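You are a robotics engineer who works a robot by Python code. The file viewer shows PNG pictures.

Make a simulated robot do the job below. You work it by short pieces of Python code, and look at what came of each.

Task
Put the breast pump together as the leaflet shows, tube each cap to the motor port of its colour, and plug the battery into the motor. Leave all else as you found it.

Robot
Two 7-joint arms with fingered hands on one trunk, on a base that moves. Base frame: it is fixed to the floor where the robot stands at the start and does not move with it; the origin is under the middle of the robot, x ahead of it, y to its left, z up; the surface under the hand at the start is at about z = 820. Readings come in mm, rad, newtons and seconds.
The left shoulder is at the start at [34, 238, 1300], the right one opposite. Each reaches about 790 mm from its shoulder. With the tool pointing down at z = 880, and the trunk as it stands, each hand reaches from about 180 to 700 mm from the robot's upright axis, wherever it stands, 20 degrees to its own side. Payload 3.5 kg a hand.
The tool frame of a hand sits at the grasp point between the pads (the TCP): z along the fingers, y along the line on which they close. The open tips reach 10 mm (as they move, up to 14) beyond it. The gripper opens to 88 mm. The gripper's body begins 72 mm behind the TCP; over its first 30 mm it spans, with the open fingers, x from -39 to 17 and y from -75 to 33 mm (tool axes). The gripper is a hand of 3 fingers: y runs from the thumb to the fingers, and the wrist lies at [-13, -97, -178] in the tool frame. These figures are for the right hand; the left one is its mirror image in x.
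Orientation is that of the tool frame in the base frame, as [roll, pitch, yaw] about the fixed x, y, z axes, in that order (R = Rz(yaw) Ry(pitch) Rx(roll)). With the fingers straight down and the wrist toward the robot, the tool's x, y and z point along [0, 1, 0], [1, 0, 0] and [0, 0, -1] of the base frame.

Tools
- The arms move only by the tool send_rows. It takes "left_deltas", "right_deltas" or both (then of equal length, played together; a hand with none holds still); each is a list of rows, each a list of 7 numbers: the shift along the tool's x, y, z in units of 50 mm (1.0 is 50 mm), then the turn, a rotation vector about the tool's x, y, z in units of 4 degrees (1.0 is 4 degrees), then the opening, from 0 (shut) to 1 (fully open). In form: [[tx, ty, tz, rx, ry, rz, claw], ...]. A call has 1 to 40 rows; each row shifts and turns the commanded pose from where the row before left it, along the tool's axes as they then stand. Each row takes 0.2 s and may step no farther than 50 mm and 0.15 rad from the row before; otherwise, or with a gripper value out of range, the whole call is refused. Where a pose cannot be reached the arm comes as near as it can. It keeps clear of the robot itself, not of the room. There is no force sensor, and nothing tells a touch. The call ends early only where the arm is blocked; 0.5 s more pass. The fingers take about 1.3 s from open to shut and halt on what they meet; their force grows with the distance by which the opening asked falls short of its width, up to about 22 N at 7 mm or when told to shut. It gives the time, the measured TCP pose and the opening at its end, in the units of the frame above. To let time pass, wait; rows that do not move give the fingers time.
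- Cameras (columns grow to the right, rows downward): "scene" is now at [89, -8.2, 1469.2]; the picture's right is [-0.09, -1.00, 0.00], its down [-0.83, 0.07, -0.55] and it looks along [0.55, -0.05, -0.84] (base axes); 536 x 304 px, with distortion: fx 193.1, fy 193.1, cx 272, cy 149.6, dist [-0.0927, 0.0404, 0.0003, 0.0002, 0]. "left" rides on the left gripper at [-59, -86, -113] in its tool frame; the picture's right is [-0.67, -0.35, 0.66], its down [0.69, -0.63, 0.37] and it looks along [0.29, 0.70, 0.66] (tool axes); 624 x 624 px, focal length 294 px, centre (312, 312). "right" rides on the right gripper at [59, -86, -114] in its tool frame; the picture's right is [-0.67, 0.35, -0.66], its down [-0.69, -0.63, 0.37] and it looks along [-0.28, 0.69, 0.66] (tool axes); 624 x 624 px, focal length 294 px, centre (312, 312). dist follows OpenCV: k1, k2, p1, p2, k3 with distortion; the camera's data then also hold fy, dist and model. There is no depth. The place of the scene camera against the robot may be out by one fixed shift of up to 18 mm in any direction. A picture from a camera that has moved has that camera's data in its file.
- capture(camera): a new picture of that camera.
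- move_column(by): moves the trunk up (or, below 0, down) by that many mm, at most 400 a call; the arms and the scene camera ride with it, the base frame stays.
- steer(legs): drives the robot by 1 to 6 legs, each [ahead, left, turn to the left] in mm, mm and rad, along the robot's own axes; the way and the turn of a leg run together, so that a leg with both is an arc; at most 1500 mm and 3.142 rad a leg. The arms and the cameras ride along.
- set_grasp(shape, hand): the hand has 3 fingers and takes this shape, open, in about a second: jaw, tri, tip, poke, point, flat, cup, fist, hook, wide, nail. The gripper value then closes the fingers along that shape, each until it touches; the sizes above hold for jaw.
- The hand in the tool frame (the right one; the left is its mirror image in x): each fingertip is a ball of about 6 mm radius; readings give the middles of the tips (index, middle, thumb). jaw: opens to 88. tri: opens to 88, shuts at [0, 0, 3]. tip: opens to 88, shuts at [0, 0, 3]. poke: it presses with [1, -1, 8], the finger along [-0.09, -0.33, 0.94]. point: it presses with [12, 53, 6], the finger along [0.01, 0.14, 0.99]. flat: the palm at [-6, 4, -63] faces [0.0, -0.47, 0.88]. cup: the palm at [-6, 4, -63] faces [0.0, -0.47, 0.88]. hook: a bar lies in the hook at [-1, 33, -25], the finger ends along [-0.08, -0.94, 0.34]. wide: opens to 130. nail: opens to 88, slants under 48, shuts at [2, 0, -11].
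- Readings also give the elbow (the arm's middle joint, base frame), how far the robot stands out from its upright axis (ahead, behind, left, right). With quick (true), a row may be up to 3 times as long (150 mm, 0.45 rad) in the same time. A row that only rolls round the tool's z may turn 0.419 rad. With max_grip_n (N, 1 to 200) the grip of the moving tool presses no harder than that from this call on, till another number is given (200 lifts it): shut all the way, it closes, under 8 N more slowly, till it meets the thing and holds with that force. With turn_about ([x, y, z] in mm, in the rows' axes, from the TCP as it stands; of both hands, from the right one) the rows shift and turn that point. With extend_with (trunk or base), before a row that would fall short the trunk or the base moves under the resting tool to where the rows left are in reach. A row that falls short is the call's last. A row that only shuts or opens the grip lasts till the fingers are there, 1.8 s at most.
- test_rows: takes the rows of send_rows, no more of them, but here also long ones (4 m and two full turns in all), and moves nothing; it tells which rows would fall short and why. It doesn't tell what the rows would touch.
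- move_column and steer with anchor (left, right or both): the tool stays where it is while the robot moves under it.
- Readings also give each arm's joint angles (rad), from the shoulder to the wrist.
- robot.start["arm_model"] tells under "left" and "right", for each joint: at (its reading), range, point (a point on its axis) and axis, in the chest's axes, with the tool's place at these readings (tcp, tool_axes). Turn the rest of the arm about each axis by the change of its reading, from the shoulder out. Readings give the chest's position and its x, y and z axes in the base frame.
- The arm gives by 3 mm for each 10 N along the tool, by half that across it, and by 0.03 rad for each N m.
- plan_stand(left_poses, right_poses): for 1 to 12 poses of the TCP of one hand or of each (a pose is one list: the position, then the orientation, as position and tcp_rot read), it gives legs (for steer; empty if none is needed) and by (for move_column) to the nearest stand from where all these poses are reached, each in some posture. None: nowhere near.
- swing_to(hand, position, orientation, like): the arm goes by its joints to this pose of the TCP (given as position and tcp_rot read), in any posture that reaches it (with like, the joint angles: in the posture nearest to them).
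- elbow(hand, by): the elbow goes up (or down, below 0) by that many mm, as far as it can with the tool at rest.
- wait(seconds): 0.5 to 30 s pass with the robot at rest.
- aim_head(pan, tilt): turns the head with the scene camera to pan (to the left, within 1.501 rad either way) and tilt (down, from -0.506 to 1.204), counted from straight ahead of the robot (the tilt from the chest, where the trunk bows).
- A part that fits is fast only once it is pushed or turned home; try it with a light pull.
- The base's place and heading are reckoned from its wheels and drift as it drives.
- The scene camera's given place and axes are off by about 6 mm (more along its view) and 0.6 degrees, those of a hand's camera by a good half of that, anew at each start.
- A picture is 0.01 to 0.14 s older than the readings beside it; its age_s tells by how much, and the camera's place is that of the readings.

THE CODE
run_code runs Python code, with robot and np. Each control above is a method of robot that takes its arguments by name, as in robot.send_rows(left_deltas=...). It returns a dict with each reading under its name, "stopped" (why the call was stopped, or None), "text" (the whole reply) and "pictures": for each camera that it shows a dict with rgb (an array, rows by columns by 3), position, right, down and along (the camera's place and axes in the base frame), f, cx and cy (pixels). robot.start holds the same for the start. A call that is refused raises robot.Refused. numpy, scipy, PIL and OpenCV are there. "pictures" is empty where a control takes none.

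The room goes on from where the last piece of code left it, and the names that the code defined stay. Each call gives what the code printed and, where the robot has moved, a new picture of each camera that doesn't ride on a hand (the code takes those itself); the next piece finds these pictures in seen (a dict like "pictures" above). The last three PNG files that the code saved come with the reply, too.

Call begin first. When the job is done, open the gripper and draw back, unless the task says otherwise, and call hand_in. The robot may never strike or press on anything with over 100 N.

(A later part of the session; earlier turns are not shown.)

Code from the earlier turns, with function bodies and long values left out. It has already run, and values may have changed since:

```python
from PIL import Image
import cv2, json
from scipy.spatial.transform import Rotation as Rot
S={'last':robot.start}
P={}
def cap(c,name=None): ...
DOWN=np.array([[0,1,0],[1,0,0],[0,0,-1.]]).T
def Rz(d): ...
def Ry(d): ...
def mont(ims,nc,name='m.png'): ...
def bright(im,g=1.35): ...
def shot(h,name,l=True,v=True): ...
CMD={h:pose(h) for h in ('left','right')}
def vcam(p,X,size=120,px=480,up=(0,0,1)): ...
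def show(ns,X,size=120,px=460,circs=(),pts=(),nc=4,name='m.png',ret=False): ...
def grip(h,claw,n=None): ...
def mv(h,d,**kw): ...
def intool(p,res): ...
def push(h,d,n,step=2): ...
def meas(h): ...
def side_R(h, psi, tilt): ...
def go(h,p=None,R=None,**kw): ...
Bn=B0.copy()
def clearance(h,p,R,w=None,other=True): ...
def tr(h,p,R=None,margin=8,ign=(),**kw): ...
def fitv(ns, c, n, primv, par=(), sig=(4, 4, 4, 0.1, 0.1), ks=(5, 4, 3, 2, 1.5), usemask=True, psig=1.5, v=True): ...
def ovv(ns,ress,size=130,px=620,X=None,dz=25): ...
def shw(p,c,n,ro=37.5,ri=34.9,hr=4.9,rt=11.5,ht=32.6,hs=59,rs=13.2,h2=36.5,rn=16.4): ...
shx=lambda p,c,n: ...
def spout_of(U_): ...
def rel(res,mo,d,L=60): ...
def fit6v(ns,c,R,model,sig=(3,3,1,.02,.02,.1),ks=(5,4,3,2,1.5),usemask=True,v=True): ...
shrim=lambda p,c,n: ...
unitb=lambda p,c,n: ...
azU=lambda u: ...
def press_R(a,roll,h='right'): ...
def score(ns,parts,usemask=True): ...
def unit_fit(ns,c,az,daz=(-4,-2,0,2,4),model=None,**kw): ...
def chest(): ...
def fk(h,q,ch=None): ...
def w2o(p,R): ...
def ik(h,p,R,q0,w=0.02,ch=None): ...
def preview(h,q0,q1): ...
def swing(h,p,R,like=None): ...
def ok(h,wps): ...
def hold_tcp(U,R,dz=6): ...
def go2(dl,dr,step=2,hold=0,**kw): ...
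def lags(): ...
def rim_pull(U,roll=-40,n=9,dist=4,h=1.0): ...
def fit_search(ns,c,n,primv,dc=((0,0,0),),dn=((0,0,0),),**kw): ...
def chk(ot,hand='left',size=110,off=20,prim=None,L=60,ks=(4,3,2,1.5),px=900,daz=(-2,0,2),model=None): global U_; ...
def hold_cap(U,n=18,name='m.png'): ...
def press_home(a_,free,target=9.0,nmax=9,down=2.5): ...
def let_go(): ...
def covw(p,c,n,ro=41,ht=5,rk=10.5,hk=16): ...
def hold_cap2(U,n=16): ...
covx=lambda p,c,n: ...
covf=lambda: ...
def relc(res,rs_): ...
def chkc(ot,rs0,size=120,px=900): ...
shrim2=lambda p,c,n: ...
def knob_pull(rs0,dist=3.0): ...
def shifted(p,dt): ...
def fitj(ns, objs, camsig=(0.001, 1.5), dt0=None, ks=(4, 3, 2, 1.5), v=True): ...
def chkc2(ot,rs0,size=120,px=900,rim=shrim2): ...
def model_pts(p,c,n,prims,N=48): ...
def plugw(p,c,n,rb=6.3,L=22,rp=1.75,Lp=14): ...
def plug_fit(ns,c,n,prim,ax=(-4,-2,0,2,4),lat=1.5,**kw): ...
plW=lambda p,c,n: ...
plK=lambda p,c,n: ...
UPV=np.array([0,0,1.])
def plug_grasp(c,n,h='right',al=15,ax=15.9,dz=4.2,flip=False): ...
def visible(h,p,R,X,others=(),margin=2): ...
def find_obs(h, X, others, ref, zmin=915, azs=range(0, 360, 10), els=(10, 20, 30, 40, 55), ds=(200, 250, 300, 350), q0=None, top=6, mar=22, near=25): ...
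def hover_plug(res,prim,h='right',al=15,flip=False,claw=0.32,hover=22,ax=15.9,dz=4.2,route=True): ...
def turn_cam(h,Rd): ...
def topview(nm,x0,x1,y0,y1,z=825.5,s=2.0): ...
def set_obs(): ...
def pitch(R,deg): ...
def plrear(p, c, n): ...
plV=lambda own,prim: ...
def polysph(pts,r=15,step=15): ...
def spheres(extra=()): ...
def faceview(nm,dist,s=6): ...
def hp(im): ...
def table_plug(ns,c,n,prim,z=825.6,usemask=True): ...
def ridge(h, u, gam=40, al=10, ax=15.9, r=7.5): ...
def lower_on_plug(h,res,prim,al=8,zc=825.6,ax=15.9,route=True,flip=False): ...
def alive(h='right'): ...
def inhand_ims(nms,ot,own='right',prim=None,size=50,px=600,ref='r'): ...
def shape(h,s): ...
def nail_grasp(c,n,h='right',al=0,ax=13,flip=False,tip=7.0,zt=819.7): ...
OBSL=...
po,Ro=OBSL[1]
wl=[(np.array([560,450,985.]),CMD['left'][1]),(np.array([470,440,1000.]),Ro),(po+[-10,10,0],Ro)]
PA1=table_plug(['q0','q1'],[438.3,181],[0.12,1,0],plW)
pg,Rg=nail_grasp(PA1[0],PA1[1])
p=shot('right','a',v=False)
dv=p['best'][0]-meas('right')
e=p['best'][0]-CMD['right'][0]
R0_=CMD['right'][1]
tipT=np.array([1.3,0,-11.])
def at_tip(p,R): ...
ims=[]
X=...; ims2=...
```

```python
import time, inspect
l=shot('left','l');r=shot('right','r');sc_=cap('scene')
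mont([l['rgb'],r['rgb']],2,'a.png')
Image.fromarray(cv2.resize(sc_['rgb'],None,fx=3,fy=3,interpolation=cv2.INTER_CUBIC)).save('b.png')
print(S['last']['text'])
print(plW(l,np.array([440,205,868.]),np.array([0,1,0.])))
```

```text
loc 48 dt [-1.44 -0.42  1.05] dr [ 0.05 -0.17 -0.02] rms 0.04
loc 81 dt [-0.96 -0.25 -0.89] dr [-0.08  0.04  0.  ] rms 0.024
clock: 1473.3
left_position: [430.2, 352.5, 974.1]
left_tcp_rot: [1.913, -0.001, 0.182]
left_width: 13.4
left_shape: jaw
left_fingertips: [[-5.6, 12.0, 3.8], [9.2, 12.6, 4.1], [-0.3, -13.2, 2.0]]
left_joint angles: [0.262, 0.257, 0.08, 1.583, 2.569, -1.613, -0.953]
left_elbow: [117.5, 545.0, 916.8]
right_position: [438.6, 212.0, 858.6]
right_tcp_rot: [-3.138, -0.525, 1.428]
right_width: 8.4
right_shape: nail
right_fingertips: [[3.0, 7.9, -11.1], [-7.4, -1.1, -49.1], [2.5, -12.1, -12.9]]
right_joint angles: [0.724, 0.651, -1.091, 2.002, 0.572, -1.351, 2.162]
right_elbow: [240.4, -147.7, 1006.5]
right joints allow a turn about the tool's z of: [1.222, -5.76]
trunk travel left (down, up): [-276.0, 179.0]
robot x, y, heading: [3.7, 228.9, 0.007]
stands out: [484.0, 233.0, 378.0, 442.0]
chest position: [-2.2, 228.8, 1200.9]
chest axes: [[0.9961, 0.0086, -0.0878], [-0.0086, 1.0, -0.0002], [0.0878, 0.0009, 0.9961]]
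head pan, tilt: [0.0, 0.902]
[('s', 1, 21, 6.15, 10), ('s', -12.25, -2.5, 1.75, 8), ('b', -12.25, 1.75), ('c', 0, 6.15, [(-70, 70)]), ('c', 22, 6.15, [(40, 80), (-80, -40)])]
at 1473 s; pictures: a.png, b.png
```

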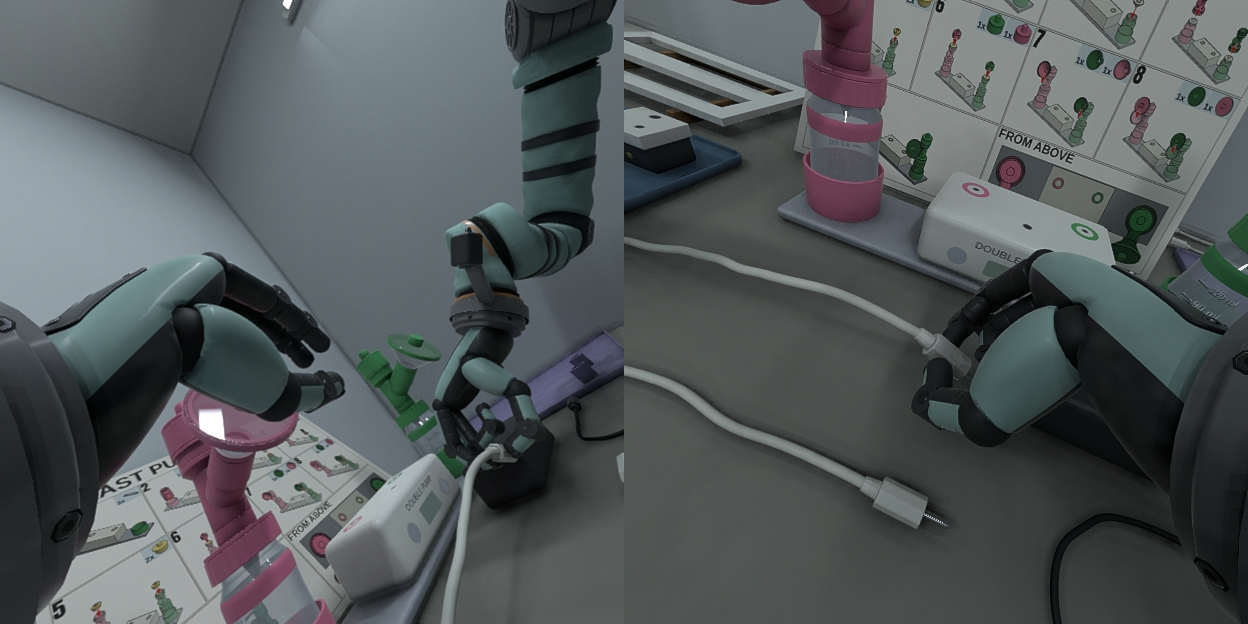

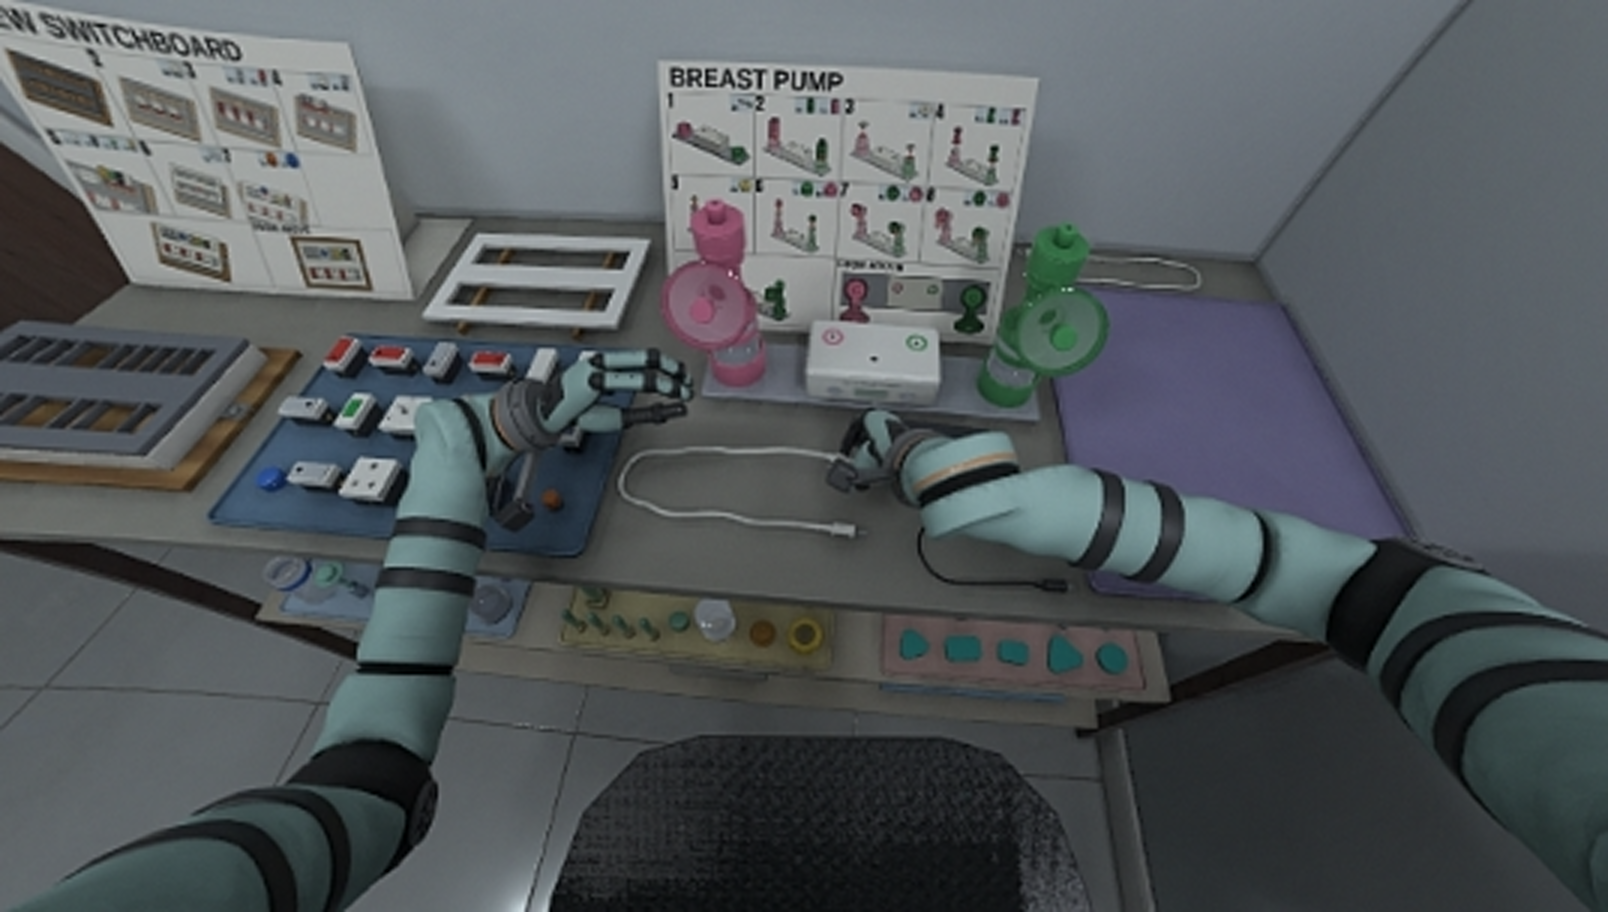

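```python
print(Bn)
def ins_pose(X,psi,tilt,h='right',ax=13,up=0):
    R=side_R(h,psi,tilt);tp=np.array([1.3 if h=='right' else -1.3,0,-11.])
    return np.array(X)+UPV*(ax+up)-R@tp,R
q0=np.array(S['last']['right_joint angles'])
for nm,X in (('gport',Bn[0]),('pport',Bn[1]),('gcap',[570,8.7,1052]),('pcap',[597,327.6,1052])):
  for tilt in (20,35,50):
    o=[]
    for psi in (0,15,30,45,60):
        p,R=ins_pose(X,psi,tilt);c=clearance('right',p,R,w=10,other=False);k=min(c,key=c.get);q,e=ik('right',p,R,q0)
        o.append('%d:%s%d e%.2f'%(psi,k,c[k],e))
    print(nm,tilt,o)
```

```text
[[592.06 118.47 881.38]
 [599.95 214.26 881.35]
 [566.03 168.83 881.38]]
gport 20 ['0:motor-6 e0.56', '15:motor-7 e0.00', '30:motor-8 e0.00', '45:motor-7 e0.00', '60:motor-8 e0.00']
gport 35 ['0:motor-9 e0.00', '15:motor-9 e0.00', '30:motor-9 e0.00', '45:motor-9 e0.00', '60:g-30 e0.00']
gport 50 ['0:motor-8 e0.00', '15:motor-9 e0.00', '30:motor-10 e0.00', '45:motor-10 e0.00', '60:g-30 e0.00']
pport 20 ['0:p-15 e3.83', '15:motor-7 e0.20', '30:motor-8 e0.00', '45:motor-7 e0.00', '60:motor-8 e0.00']
pport 35 ['0:p-13 e1.77', '15:p-12 e0.00', '30:motor-9 e0.00', '45:motor-9 e0.00', '60:motor-8 e0.00']
pport 50 ['0:p-33 e0.48', '15:motor-10 e0.00', '30:motor-10 e0.00', '45:motor-10 e0.00', '60:motor-9 e0.00']
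gcap 20 ['0:g-3 e0.00', '15:g-3 e0.00', '30:g-3 e0.00', '45:g-3 e0.00', '60:g-3 e0.00']
gcap 35 ['0:g-5 e0.00', '15:g-5 e0.00', '30:g-5 e0.00', '45:g-5 e0.00', '60:g-5 e0.00']
gcap 50 ['0:g-6 e0.00', '15:g-6 e0.00', '30:g-6 e0.00', '45:g-6 e0.00', '60:g-6 e0.00']
pcap 20 ['0:p-3 e5.49', '15:p-3 e1.25', '30:p-3 e0.00', '45:p-3 e0.00', '60:p-3 e0.00']
pcap 35 ['0:p-5 e4.87', '15:p-5 e0.41', '30:p-5 e0.00', '45:p-5 e0.00', '60:p-5 e0.00']
pcap 50 ['0:p-6 e4.49', '15:p-6 e0.05', '30:p-6 e0.00', '45:p-6 e0.00', '60:p-6 e0.00']
at 1473 s; pictures: none, as the robot has not moved
```

```python
tp=CMD['right'][0]+CMD['right'][1]@tipT;print(tp)
go('right',*at_tip([tp[0],tp[1],845],R0_),step=8,rstep=3)
go('right',*at_tip([tp[0],tp[1],828.5],R0_),step=4)
print(S['last']['right_fingertips'],meas('right'))
l=shot('left','l');r=shot('right','r')
show(['l','r'],[tp[0],tp[1],828],size=90,px=700,nc=2)
```

```text
[440. 205. 868.]
right [439.5 204.3 834. ] err [-0.3  0.6 -0. ] [ 0.   0.1 -0.1] w 8.4 elb [274.5, -72.1, 1012.9] t 1475.9
right [440.5 203.9 816.1] err [ 0.7  0.2 -1.4] [ 0.1  0.1 -0.1] w 8.4 elb [272.8, -72.9, 1007.2] t 1477.4
[[3.0, 7.9, -11.1], [-7.4, -1.1, -49.1], [2.5, -12.1, -12.9]] [439.96 203.43 816.19]
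loc 49 dt [-1.36 -0.45  1.08] dr [ 0.05 -0.15 -0.01] rms 0.045
loc 53 dt [-0.52  0.22 -0.77] dr [-0.   -0.04 -0.04] rms 0.037
at 1477 s; pictures: scene, m.png
```

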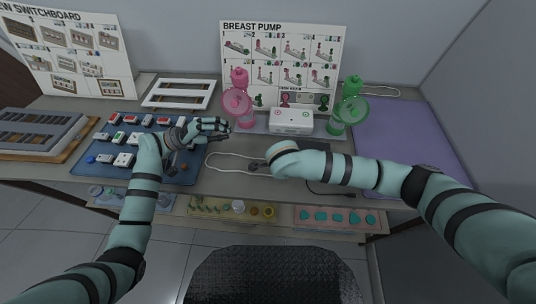

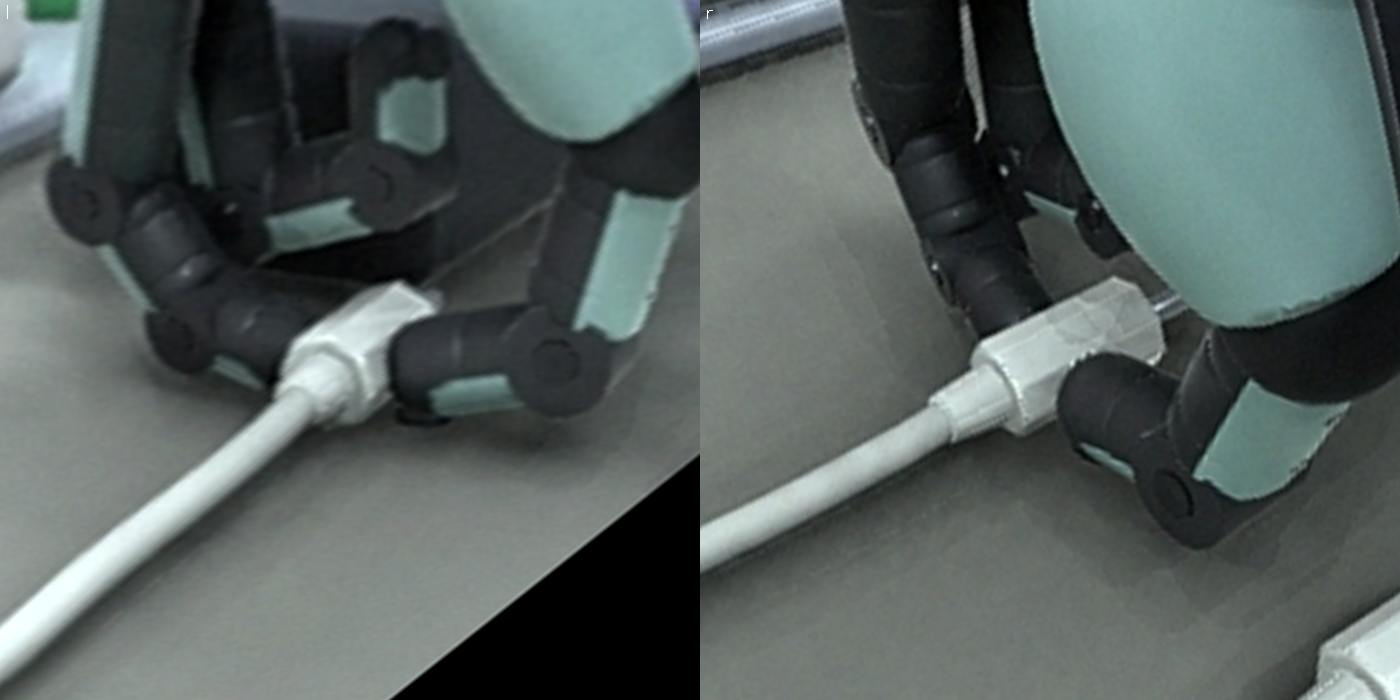

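```python
mv('right',[0,0,-.7],step=1,q=True)
grip('right',0.3,12)
R35=R0_@Ry(-35)
go('right',*at_tip([440,205,836],R0_),step=4)
go('right',*at_tip([440,205,838],R35),step=10,rstep=4)
l=shot('left','l');r=shot('right','r')
n0=R0_[:,0];c0=np.array([440,205,825.6])-n0*13+R0_[:,1]*-2
u=table_plug(['l','r'],c0,n0,plW)
mont(ovv(['l','r'],u,size=80,px=700,dz=10),2)
print(S['last']['right_fingertips'])
```

```text
grip right 26.8 [[1.3, 18.5, -11.0], [-6.7, -3.4, -40.5], [1.1, -19.7, -10.5]] None
right [439.9 203.5 822. ] err [ 0.1 -0.2 -3. ] [ 0.1  0.1 -0.1] w 26.7 elb [274.0, -75.6, 1007.8] t 1481.0
right [440.  196.8 829.3] err [ 1.1 -0.9 -0.4] [-0.   0.  -0.2] w 26.7 elb [271.5, 29.7, 999.8] t 1483.3
loc 49 dt [-0.78 -0.32 -0.14] dr [-0.01 -0.07  0.04] rms 0.045
loc 72 dt [-1.39  0.88 -0.45] dr [-0.06 -0.05 -0.09] rms 0.03
plug [437.1 195.6 826.5] [ 0.1  1.  -0. ] [0.31 0.31 0.29 0.33]
[[1.3, 18.5, -11.0], [-6.7, -3.4, -40.5], [1.1, -19.7, -10.5]]
at 1483 s; pictures: scene, m.png
```

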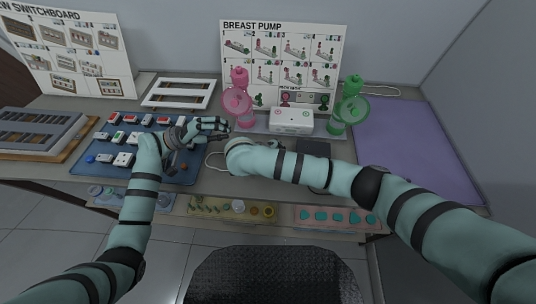

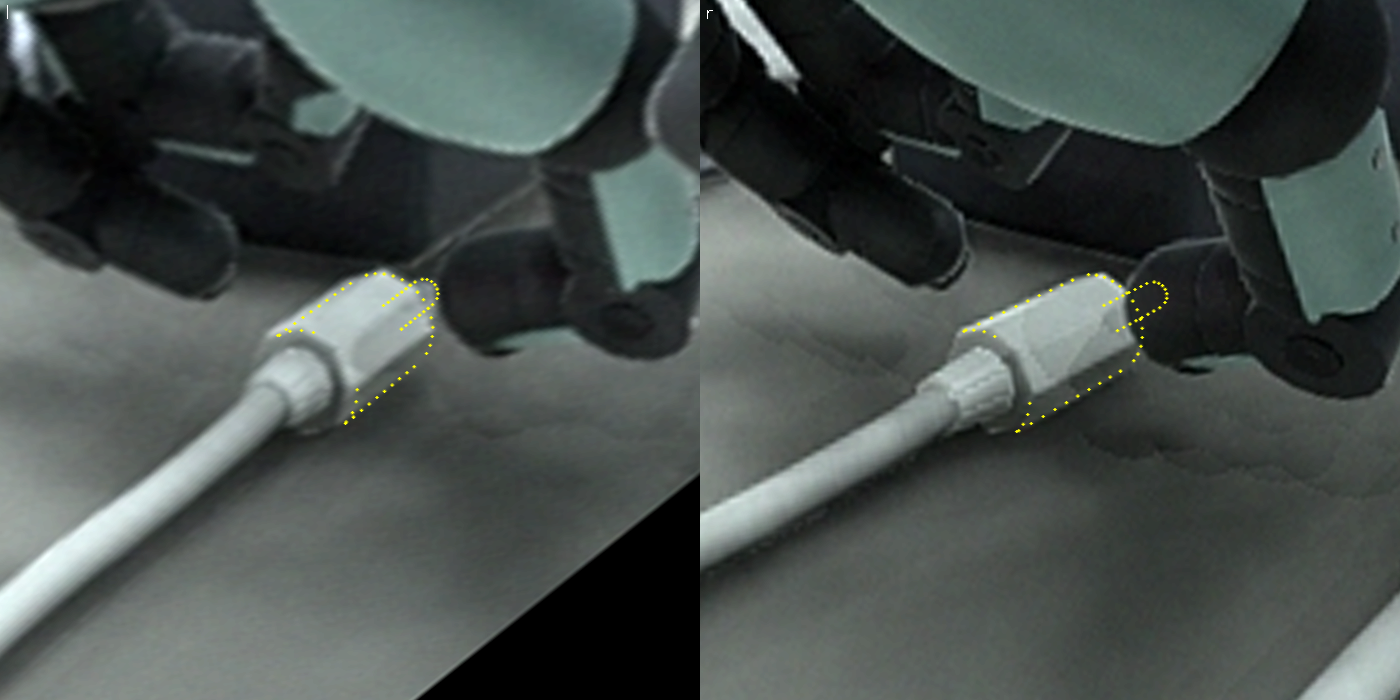

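```python
def nail_down(c,n,h='right',al=35,ax=12.5,flip=False,zt=819.7):
    p,R=nail_grasp(c,n,h,al=al,ax=ax,flip=flip,zt=zt);p=p+R[:,1]*0.7
    go(h,p+[0,0,6],R,step=6,q=True)
    e=meas(h)-(p+[0,0,6]);mv(h,-e*[1,1,0]*.9,step=2,q=True)
    z0=meas(h)[2];c0=CMD[h][0][2];lag0=z0-c0
    mv(h,[0,0,p[2]+2-z0],step=2,q=True)
    for i in range(7):
        m=meas(h);lag=m[2]-CMD[h][0][2]-lag0;print(np.round(m-p,1),'lag %.1f'%lag,S['last'][h+'_fingertips'][0],S['last'][h+'_fingertips'][2])
        if lag>1.3 or m[2]<p[2]-2: break
        mv(h,[0,0,-1],step=1,q=True)
    return p,R
p,R=nail_down(u[0],u[1])
l=shot('left','l');r=shot('right','r');show(['l','r'],u[0]+u[1]*12,size=80,px=700,nc=2)
```

```text
[ 0.3 -0.3  3.3] lag 1.3 [1.3, 18.5, -11.0] [1.1, -19.7, -10.5]
loc 49 dt [-0.78 -0.35 -0.1 ] dr [ 0.   -0.07  0.03] rms 0.04
loc 67 dt [-0.15  0.59 -0.3 ] dr [-0.06 -0.08  0.02] rms 0.036
at 1485 s; pictures: scene, m.png
```

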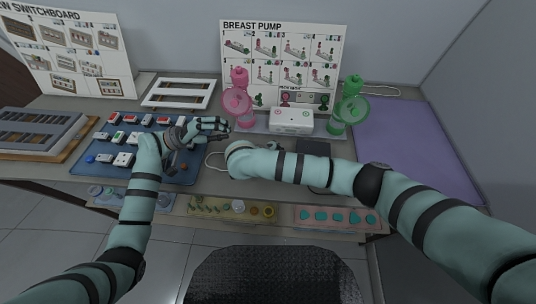

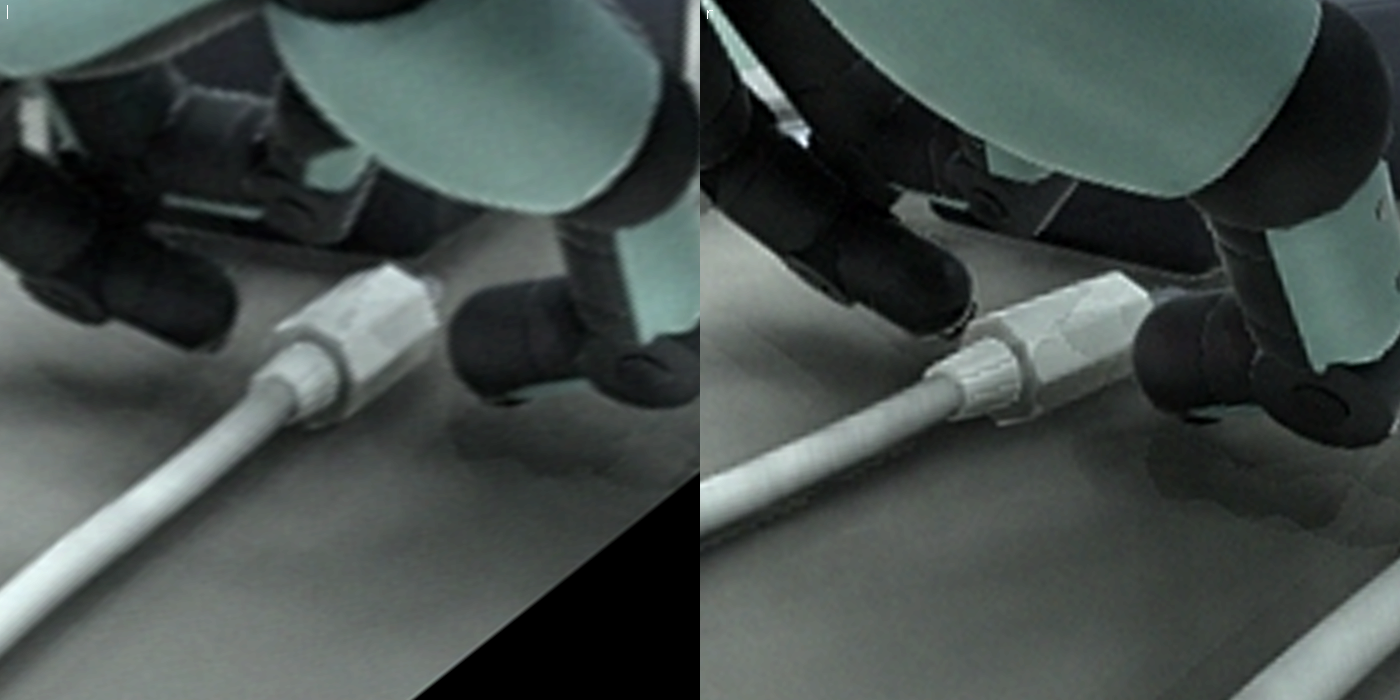

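```python
for i in range(5):
    mv('right',[0,0,-1],step=1,q=True);m=meas('right');print(np.round(m-p,1),'lag %.1f'%(m[2]-CMD['right'][0][2]),S['last']['right_fingertips'][0],S['last']['right_fingertips'][2])
    if m[2]<p[2]-.7: break
r=shot('right','r');l=shot('left','l');show(['l','r'],u[0]+u[1]*12,size=80,px=700,nc=2)
```

```text
[-0.4  0.3  0.8] lag -3.1 [1.3, 18.5, -11.0] [1.1, -19.7, -10.5]
[ 0.5 -0.   0.4] lag -2.5 [1.3, 18.5, -11.0] [1.1, -19.7, -10.5]
[ 0.8 -0.2 -0.4] lag -2.3 [1.3, 18.5, -11.0] [1.1, -19.7, -10.5]
[ 0.9 -0.5 -0. ] lag -0.9 [1.3, 18.5, -11.0] [1.1, -19.7, -10.5]
[0.7 0.6 0.1] lag 0.2 [1.3, 18.5, -11.0] [0.7, -20.2, -11.6]
loc 67 dt [-1.39 -0.92 -0.02] dr [-0.02 -0.09 -0.07] rms 0.036
loc 50 dt [-0.76 -0.41 -0.15] dr [-0.   -0.07  0.03] rms 0.048
at 1487 s; pictures: scene, m.png
```

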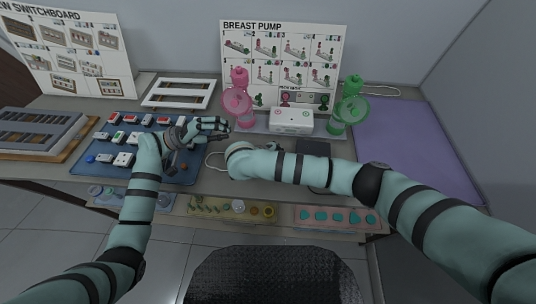

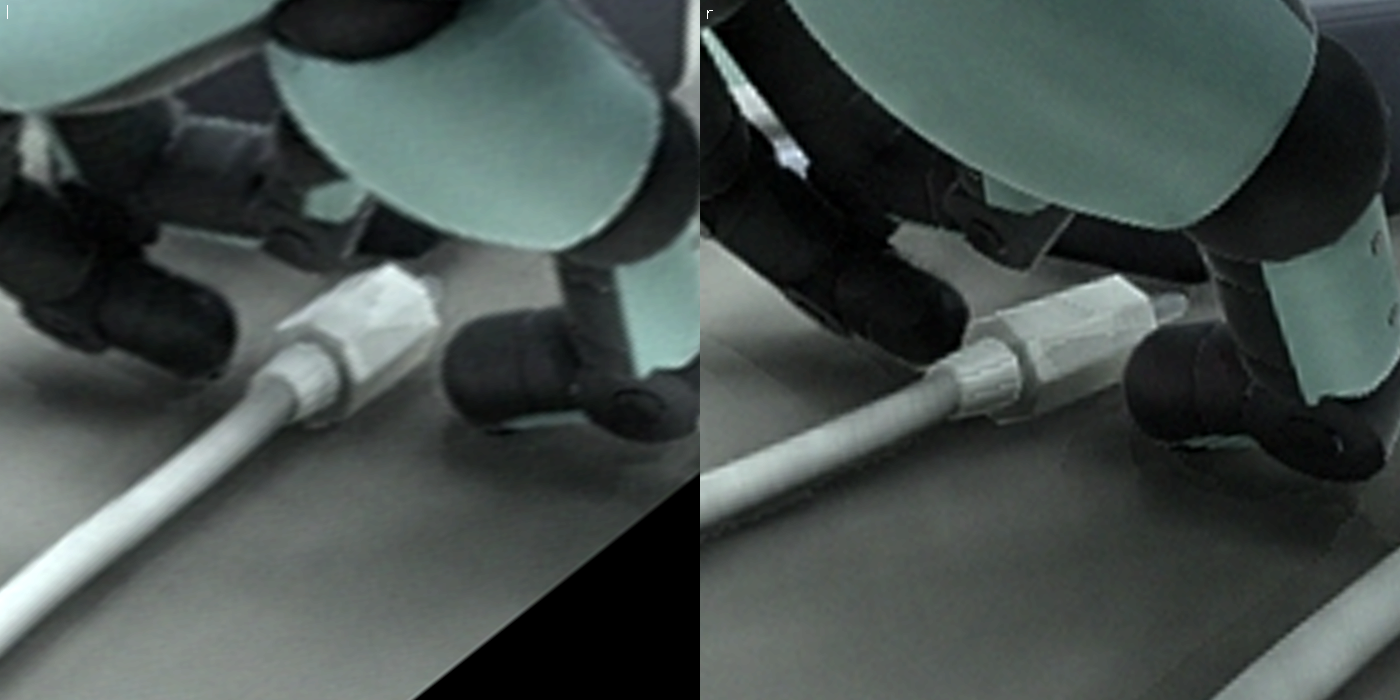

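```python
mv('right',[0,0,.6],step=1,q=True)
grip('right',0,12);print(meas('right')-p)
mv('right',[0,0,6],step=2);mv('right',[0,0,24],step=6);print(S['last']['right_fingertips'])
r=shot('right','r');l=shot('left','l');show(['l','r'],u[0]+u[1]*12+[0,0,28],size=80,px=700,nc=2)
```

```text
grip right 11.3 [[3.6, 9.4, -11.8], [-7.0, -3.1, -43.1], [2.4, -12.3, -11.8]] None
[ 1.   -0.13  0.45]
right [439.5 200.8 823.5] err [ 1.7  0.1 -1.4] [-0.2  0.1 -0.3] w 9.3 elb [277.5, 27.8, 1000.2] t 1490.0
right [438.4 201.2 846.9] err [ 0.6  0.5 -2. ] [ 0.1  0.1 -0.4] w 9.3 elb [273.9, 22.8, 1000.7] t 1491.2
[[3.6, 7.9, -10.6], [-6.7, -1.4, -48.9], [2.4, -12.3, -11.8]]
loc 69 dt [-0.75  0.52 -0.39] dr [-0.13 -0.02  0.01] rms 0.027
loc 48 dt [-0.75 -0.35 -0.07] dr [-0.   -0.06  0.03] rms 0.04
at 1491 s; pictures: scene, m.png
```

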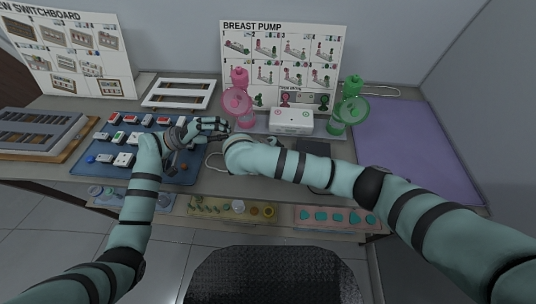

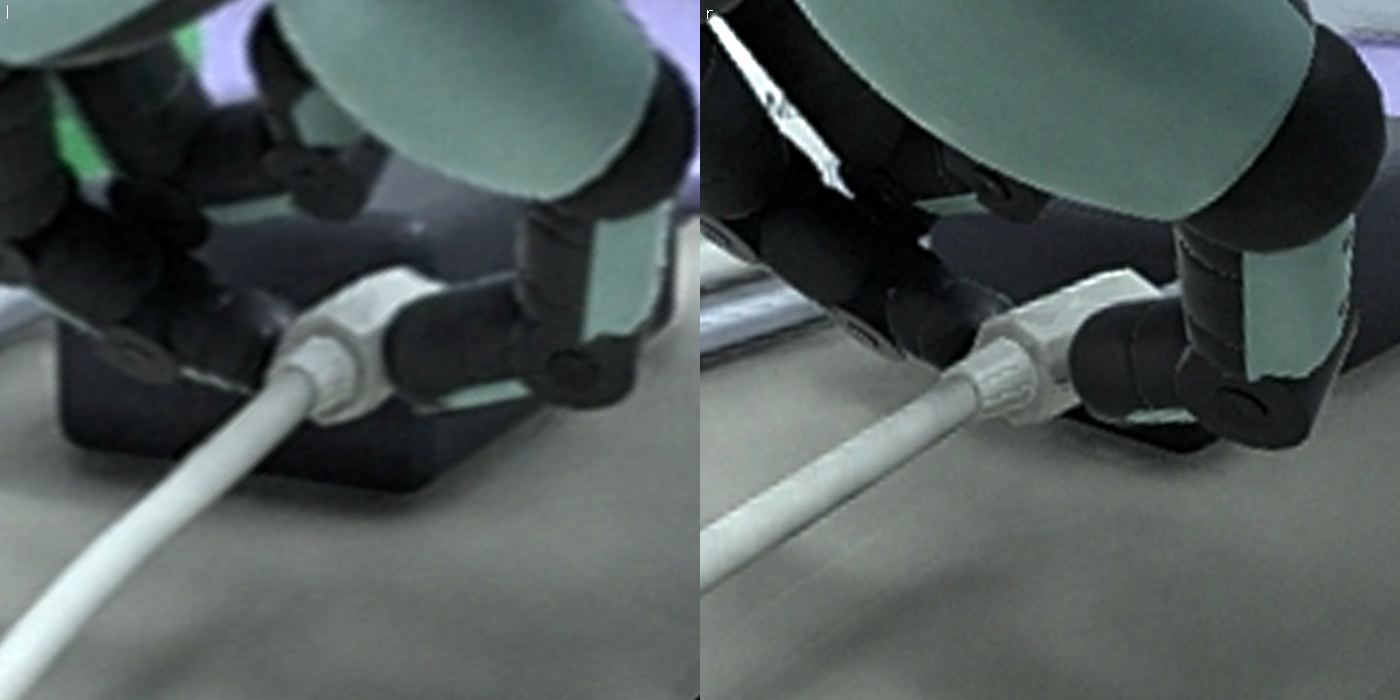

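```python
P['r0']=P['r']
def own(nm,h='right',size=70,px=460):
    t,R=P[nm]['best'];q=vcam(P[nm],t+R@np.array([6. if h=='right' else -6,-2,-13]),size,px,up=-R[:,2]);cv2.putText(q['rgb'],nm,(5,18),0,0.6,(255,255,255),1);return q['rgb']
Ra=CMD['right'][1];Rf=side_R('right',25,35)
def slerp(Ra,Rb,f): return Ra@Rot.from_rotvec(Rot.from_matrix(Ra.T@Rb).as_rotvec()*f).as_matrix()
for f in (.33,.66,1): print(np.round(slerp(Ra,Rf,f)@np.array([.82,0,-.57]),2))
tr('right',*at_tip([450,208,890],slerp(Ra,Rf,.3)),step=10,rstep=4,ign=('batt',));shot('right','r1',l=False);alive()
tr('right',*at_tip([465,205,925],slerp(Ra,Rf,.6)),step=10,rstep=4);shot('right','r2',l=False);alive()
print(S['last']['right_fingertips'])
l=shot('left','l',l=False)
mont([own('r0'),own('r1'),own('r2'),vcam(l,[465,205,925],120,460)['rgb']],4)
```

```text
[0.27 0.84 0.47]
[0.24 0.47 0.85]
[0. 0. 1.]
right [450.8 203.9 878.3] err [ 0.1 -0.6 -1.2] [-0.  -0.2  0.1] w 9.3 elb [265.7, -7.0, 988.1] t 1493.5
right [468.  206.7 913.2] err [-0.3  1.4 -1.2] [-0.3 -0.1  0.1] w 8.6 elb [240.7, -17.9, 963.5] t 1495.7
[[3.6, 7.9, -10.6], [-6.7, -1.4, -48.9], [2.2, -11.8, -12.2]]
at 1496 s; pictures: scene, m.png
```

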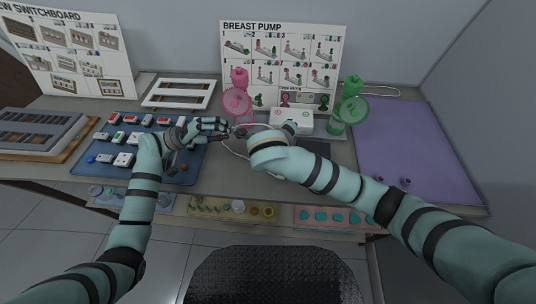

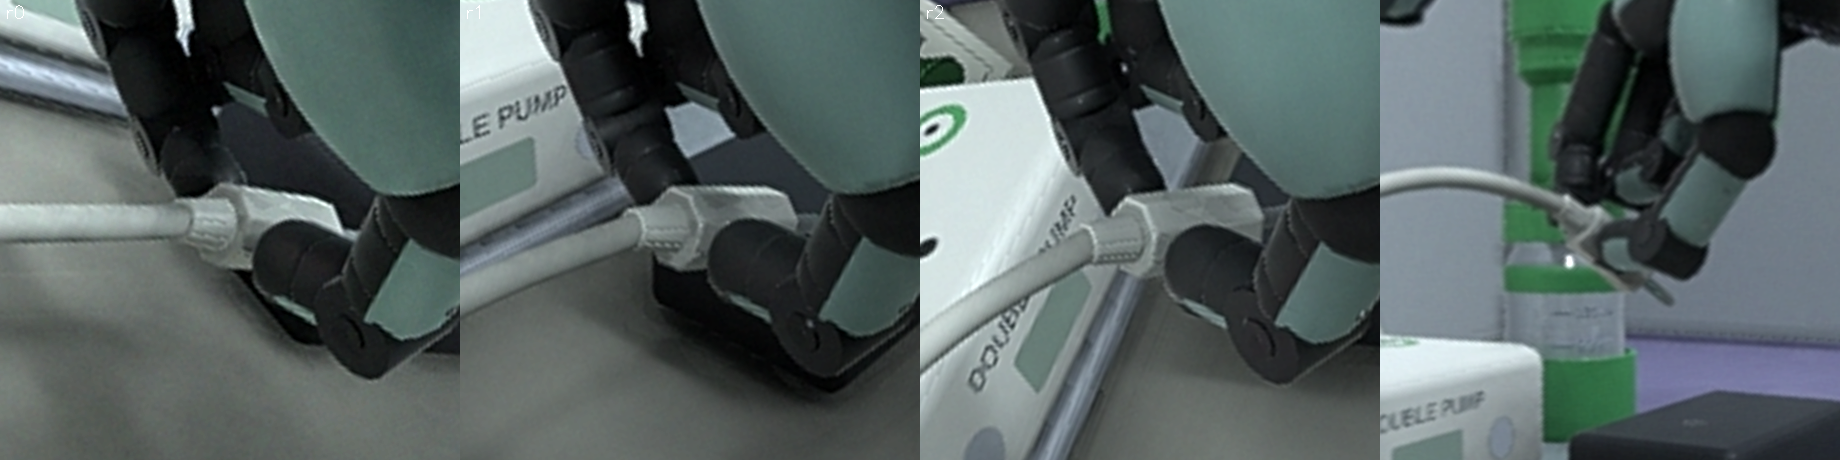

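```python
l=shot('left','l');r=shot('right','r')
def ot_al(al,ax=12.5,h='right',y=-2.):
    s=1 if h=='right' else -1
    n=np.array([s*np.cos(np.radians(al)),0,-np.sin(np.radians(al))]);return np.array([s*2.9,y,-11.5])-n*ax,n
def inh_fit(ns,ref,h='right',als=range(-10,50,5),prim=None,axs=(10,12,14,16)):
    prim=prim or plW;t,R=P[ref]['best'];pv=plV(h,prim);cand=[]
    for al in als:
        for ax in axs:
            c,n=ot_al(al,ax,h)
            for dz in (-1.5,0,1.5):
              for dy in (-1,1):
                cw,nw=t+R@(c+np.cross(n,[0,1,0])*dz+[0,dy,0]),R@n;cand.append((score(ns,[(cw,nw,lambda p,cw=cw,nw=nw:pv(p,cw,nw))],False),cw,nw))
    cand.sort(key=lambda a:-a[0]);o=[fitv(ns,c,n,pv,ks=(2,1.5,1.5),usemask=False,v=False) for s,c,n in cand[:5]]
    sc=[score(ns,[x],False) for x in o];u=o[int(np.argmax(sc))];ot=intool(P[ref],u)
    print('c',np.round(u[0],1),'n',np.round(u[1],3),'in tool',np.round(ot[0],1),np.round(ot[1],3),'al %.1f'%np.degrees(np.arctan2(-ot[1][2],abs(ot[1][0]))),np.round(sc,2));return u,ot
u,ot=inh_fit(['l','r'],'r')
mont(ovv(['l','r'],u,size=70,px=700,dz=10),2)
```

```text
loc 47 dt [-0.82 -0.44 -0.1 ] dr [ 0.01 -0.07  0.03] rms 0.047
loc 91 dt [-0.06 -0.25  0.14] dr [ 0.03  0.06 -0.01] rms 0.026
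c [457.  197.5 914.8] n [0.51 0.68 0.54] in tool [-13.3  -1.8  -7.3] [ 0.97  0.04 -0.23] al 13.1 [0.47 0.46 0.47 0.45 0.45]
at 1496 s; pictures: m.png
```

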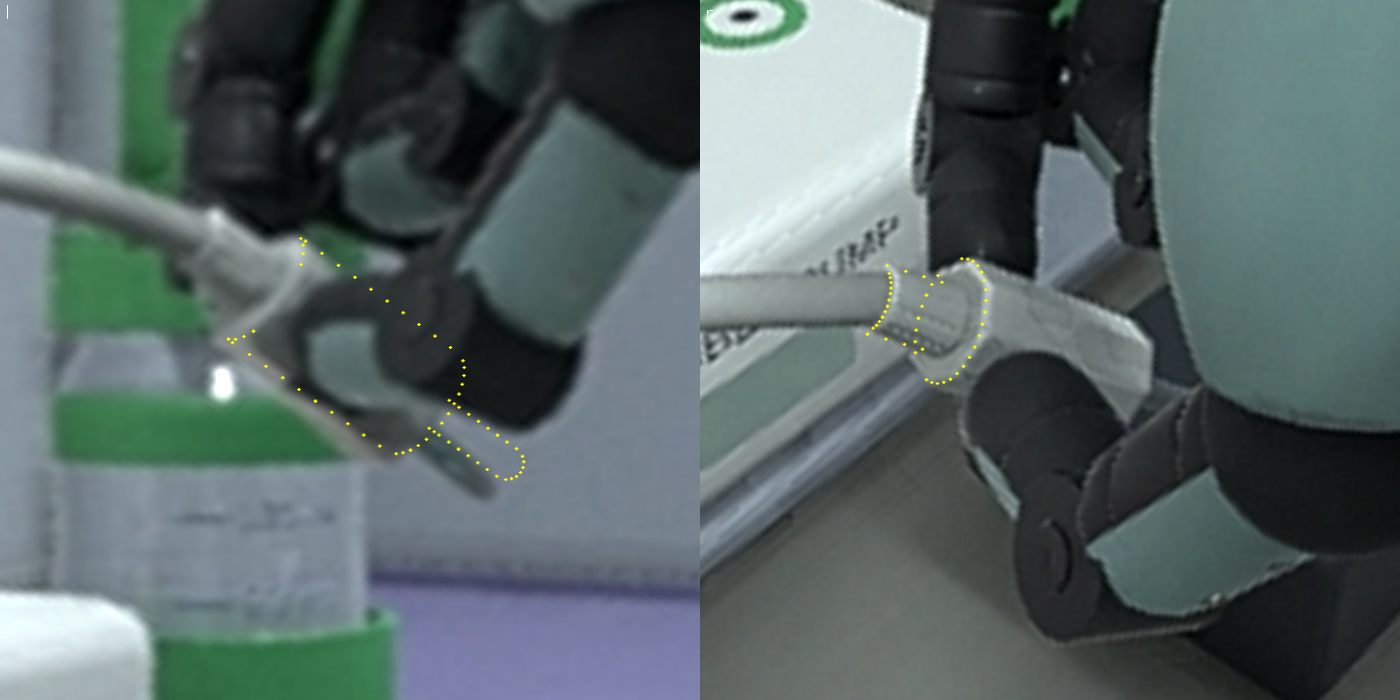

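```python
Rb=CMD['right'][1];Rf=side_R('right',15,20)
print(ok('right',[at_tip([520,170,940],Rf),at_tip([592,118,912],Rf),at_tip([592,118,894],Rf)]))
Rm=slerp(Rb,side_R('right',5,45),.7);print(np.round(Rm@[.96,0,-.29],2))
tr('right',*at_tip([495,190,935],Rm),step=10,rstep=4);shot('right','r3',l=False);alive()
tr('right',*at_tip([520,170,940],side_R('right',12,35)),step=10,rstep=4);shot('right','r4',l=False);alive()
print(S['last']['right_fingertips'])
l=shot('left','l',l=False)
mont([own('r2'),own('r3'),own('r4'),vcam(l,[520,170,940],120,460)['rgb']],4)
```

```text
4 rows: every row is in reach
True
[0.52 0.25 0.82]
right [501.4 193.  923.4] err [ 0.6  2.1 -2.2] [-0.4 -0.1 -0.1] w 8.7 elb [200.3, 39.3, 941.7] t 1497.9
right [529.2 172.2 931.3] err [ 1.1  0.5 -1.3] [-0.5  0.1  0.4] w 8.7 elb [186.0, 21.6, 933.7] t 1499.4
[[3.6, 7.9, -10.6], [-6.7, -1.4, -48.9], [1.3, -12.8, -12.4]]
at 1500 s; pictures: scene, m.png
```

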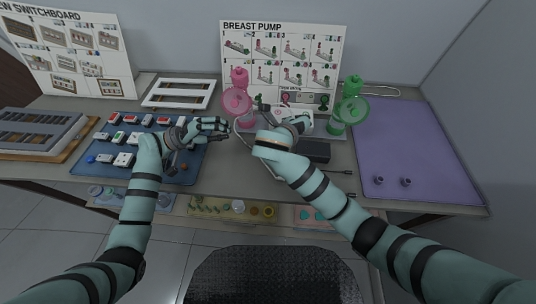

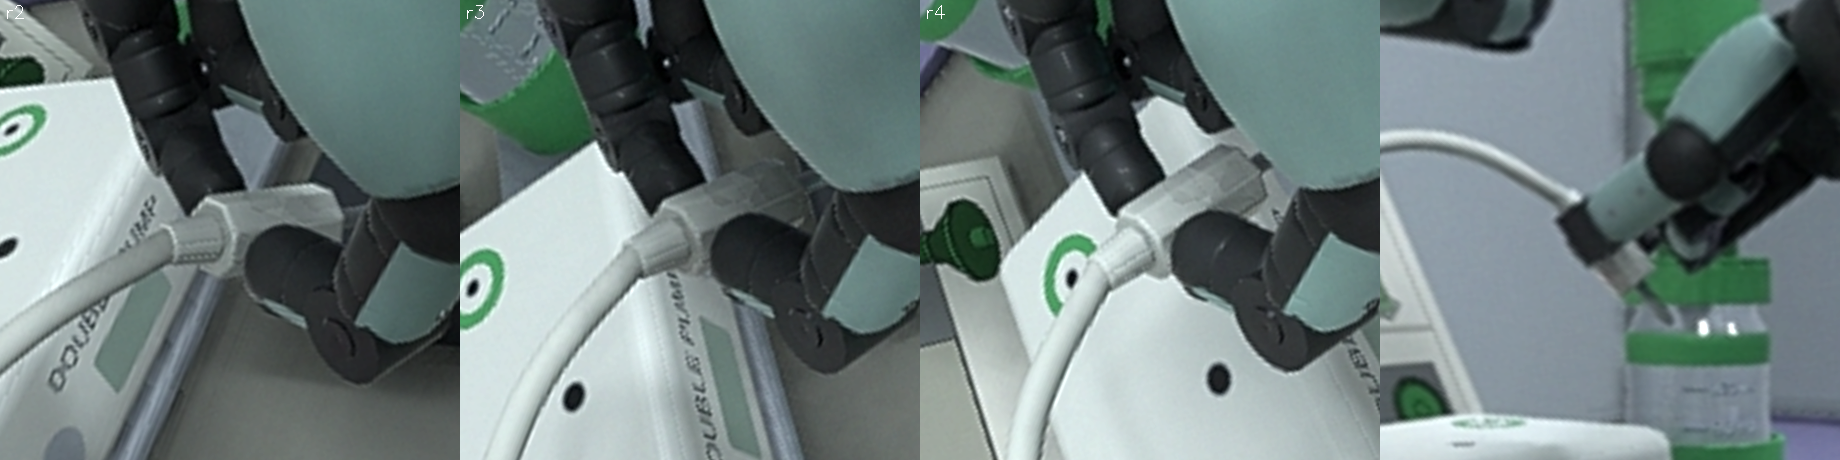

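```python
l=shot('left','l');r=shot('right','r');sc_=cap('scene')
mont([bright(l['rgb'],1.3),bright(r['rgb'],1.3)],2,'a.png')
Image.fromarray(cv2.resize(bright(sc_['rgb'],1.3)[40:220,160:400],None,fx=5,fy=5,interpolation=cv2.INTER_CUBIC)).save('b.png')
```

```text
loc 45 dt [-0.71 -0.3  -0.12] dr [-0.   -0.06  0.02] rms 0.046
loc 83 dt [-0.39  0.65 -0.51] dr [0.16 0.09 0.02] rms 0.035
at 1501 s; pictures: a.png, b.png
```

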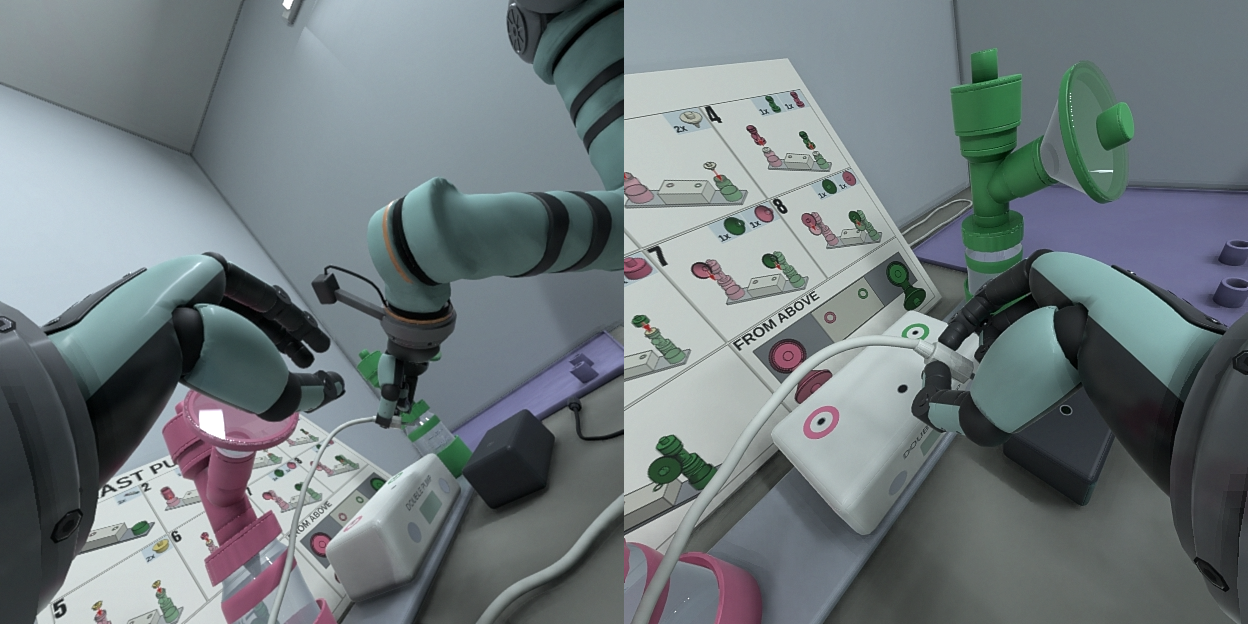

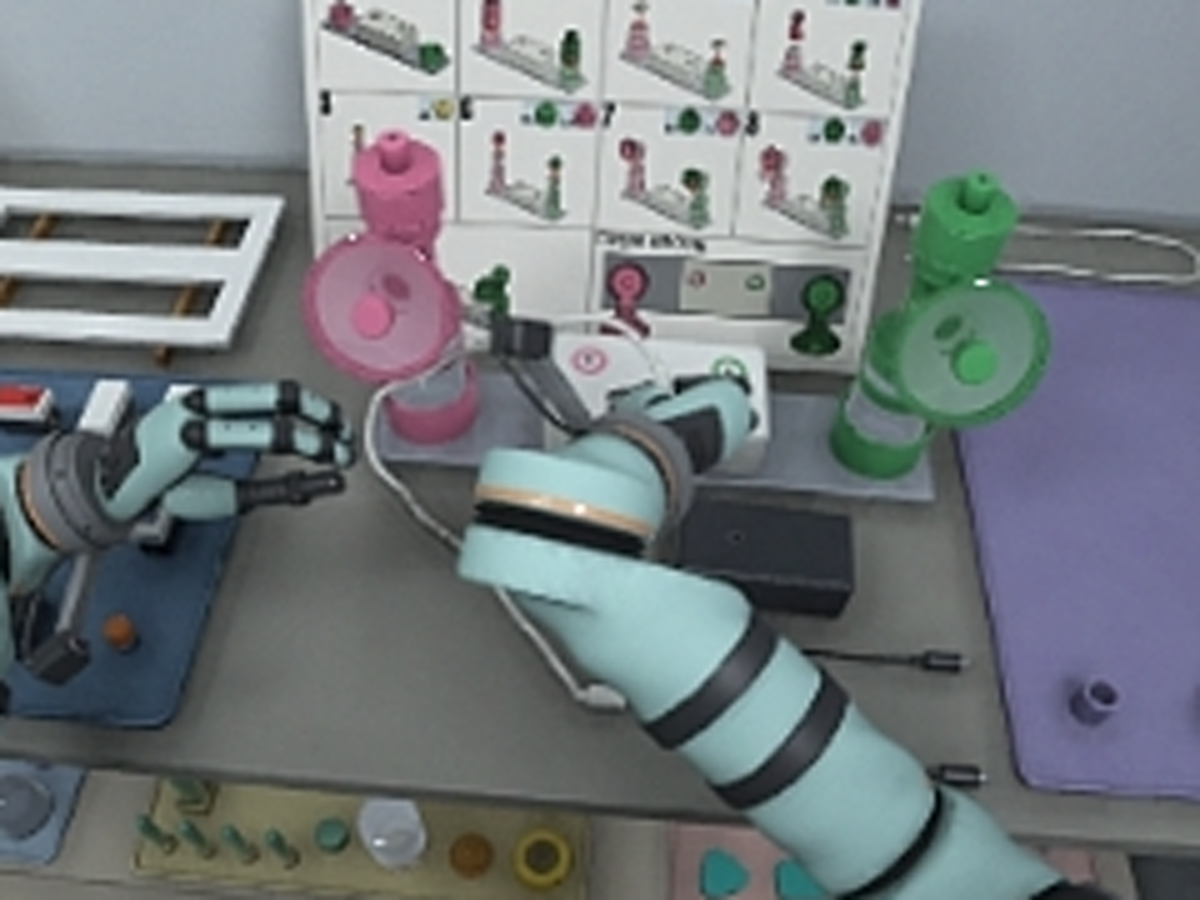

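```python
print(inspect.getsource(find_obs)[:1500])
u,ot=inh_fit(['l','r'],'r',als=range(-25,15,5))
mont(ovv(['l','r'],u,size=70,px=700,dz=10),2)
print(l['position'],r['position'])
```

```text
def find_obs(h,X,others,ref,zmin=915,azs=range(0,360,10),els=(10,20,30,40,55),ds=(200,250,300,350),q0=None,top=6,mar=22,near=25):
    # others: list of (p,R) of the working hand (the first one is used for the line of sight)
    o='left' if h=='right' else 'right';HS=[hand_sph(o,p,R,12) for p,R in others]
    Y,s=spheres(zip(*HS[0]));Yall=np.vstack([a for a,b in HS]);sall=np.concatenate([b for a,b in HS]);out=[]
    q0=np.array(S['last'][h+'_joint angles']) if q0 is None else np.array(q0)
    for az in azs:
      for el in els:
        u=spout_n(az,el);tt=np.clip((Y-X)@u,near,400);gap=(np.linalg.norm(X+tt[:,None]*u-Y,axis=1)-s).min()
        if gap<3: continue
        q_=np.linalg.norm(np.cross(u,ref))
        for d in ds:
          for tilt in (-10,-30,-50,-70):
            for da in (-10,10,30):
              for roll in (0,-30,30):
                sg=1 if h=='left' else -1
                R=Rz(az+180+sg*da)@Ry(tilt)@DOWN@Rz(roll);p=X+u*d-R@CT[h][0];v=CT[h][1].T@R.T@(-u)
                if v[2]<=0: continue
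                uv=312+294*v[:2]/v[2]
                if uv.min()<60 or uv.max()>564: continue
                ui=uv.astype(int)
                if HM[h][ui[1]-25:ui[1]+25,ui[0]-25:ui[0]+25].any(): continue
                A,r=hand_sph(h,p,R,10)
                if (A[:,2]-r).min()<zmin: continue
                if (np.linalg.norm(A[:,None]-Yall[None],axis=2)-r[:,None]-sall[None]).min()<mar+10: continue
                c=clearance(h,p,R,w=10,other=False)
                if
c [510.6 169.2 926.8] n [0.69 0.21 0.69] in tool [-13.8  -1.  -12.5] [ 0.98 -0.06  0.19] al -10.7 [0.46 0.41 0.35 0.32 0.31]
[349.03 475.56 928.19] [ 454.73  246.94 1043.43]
at 1501 s; pictures: m.png
```

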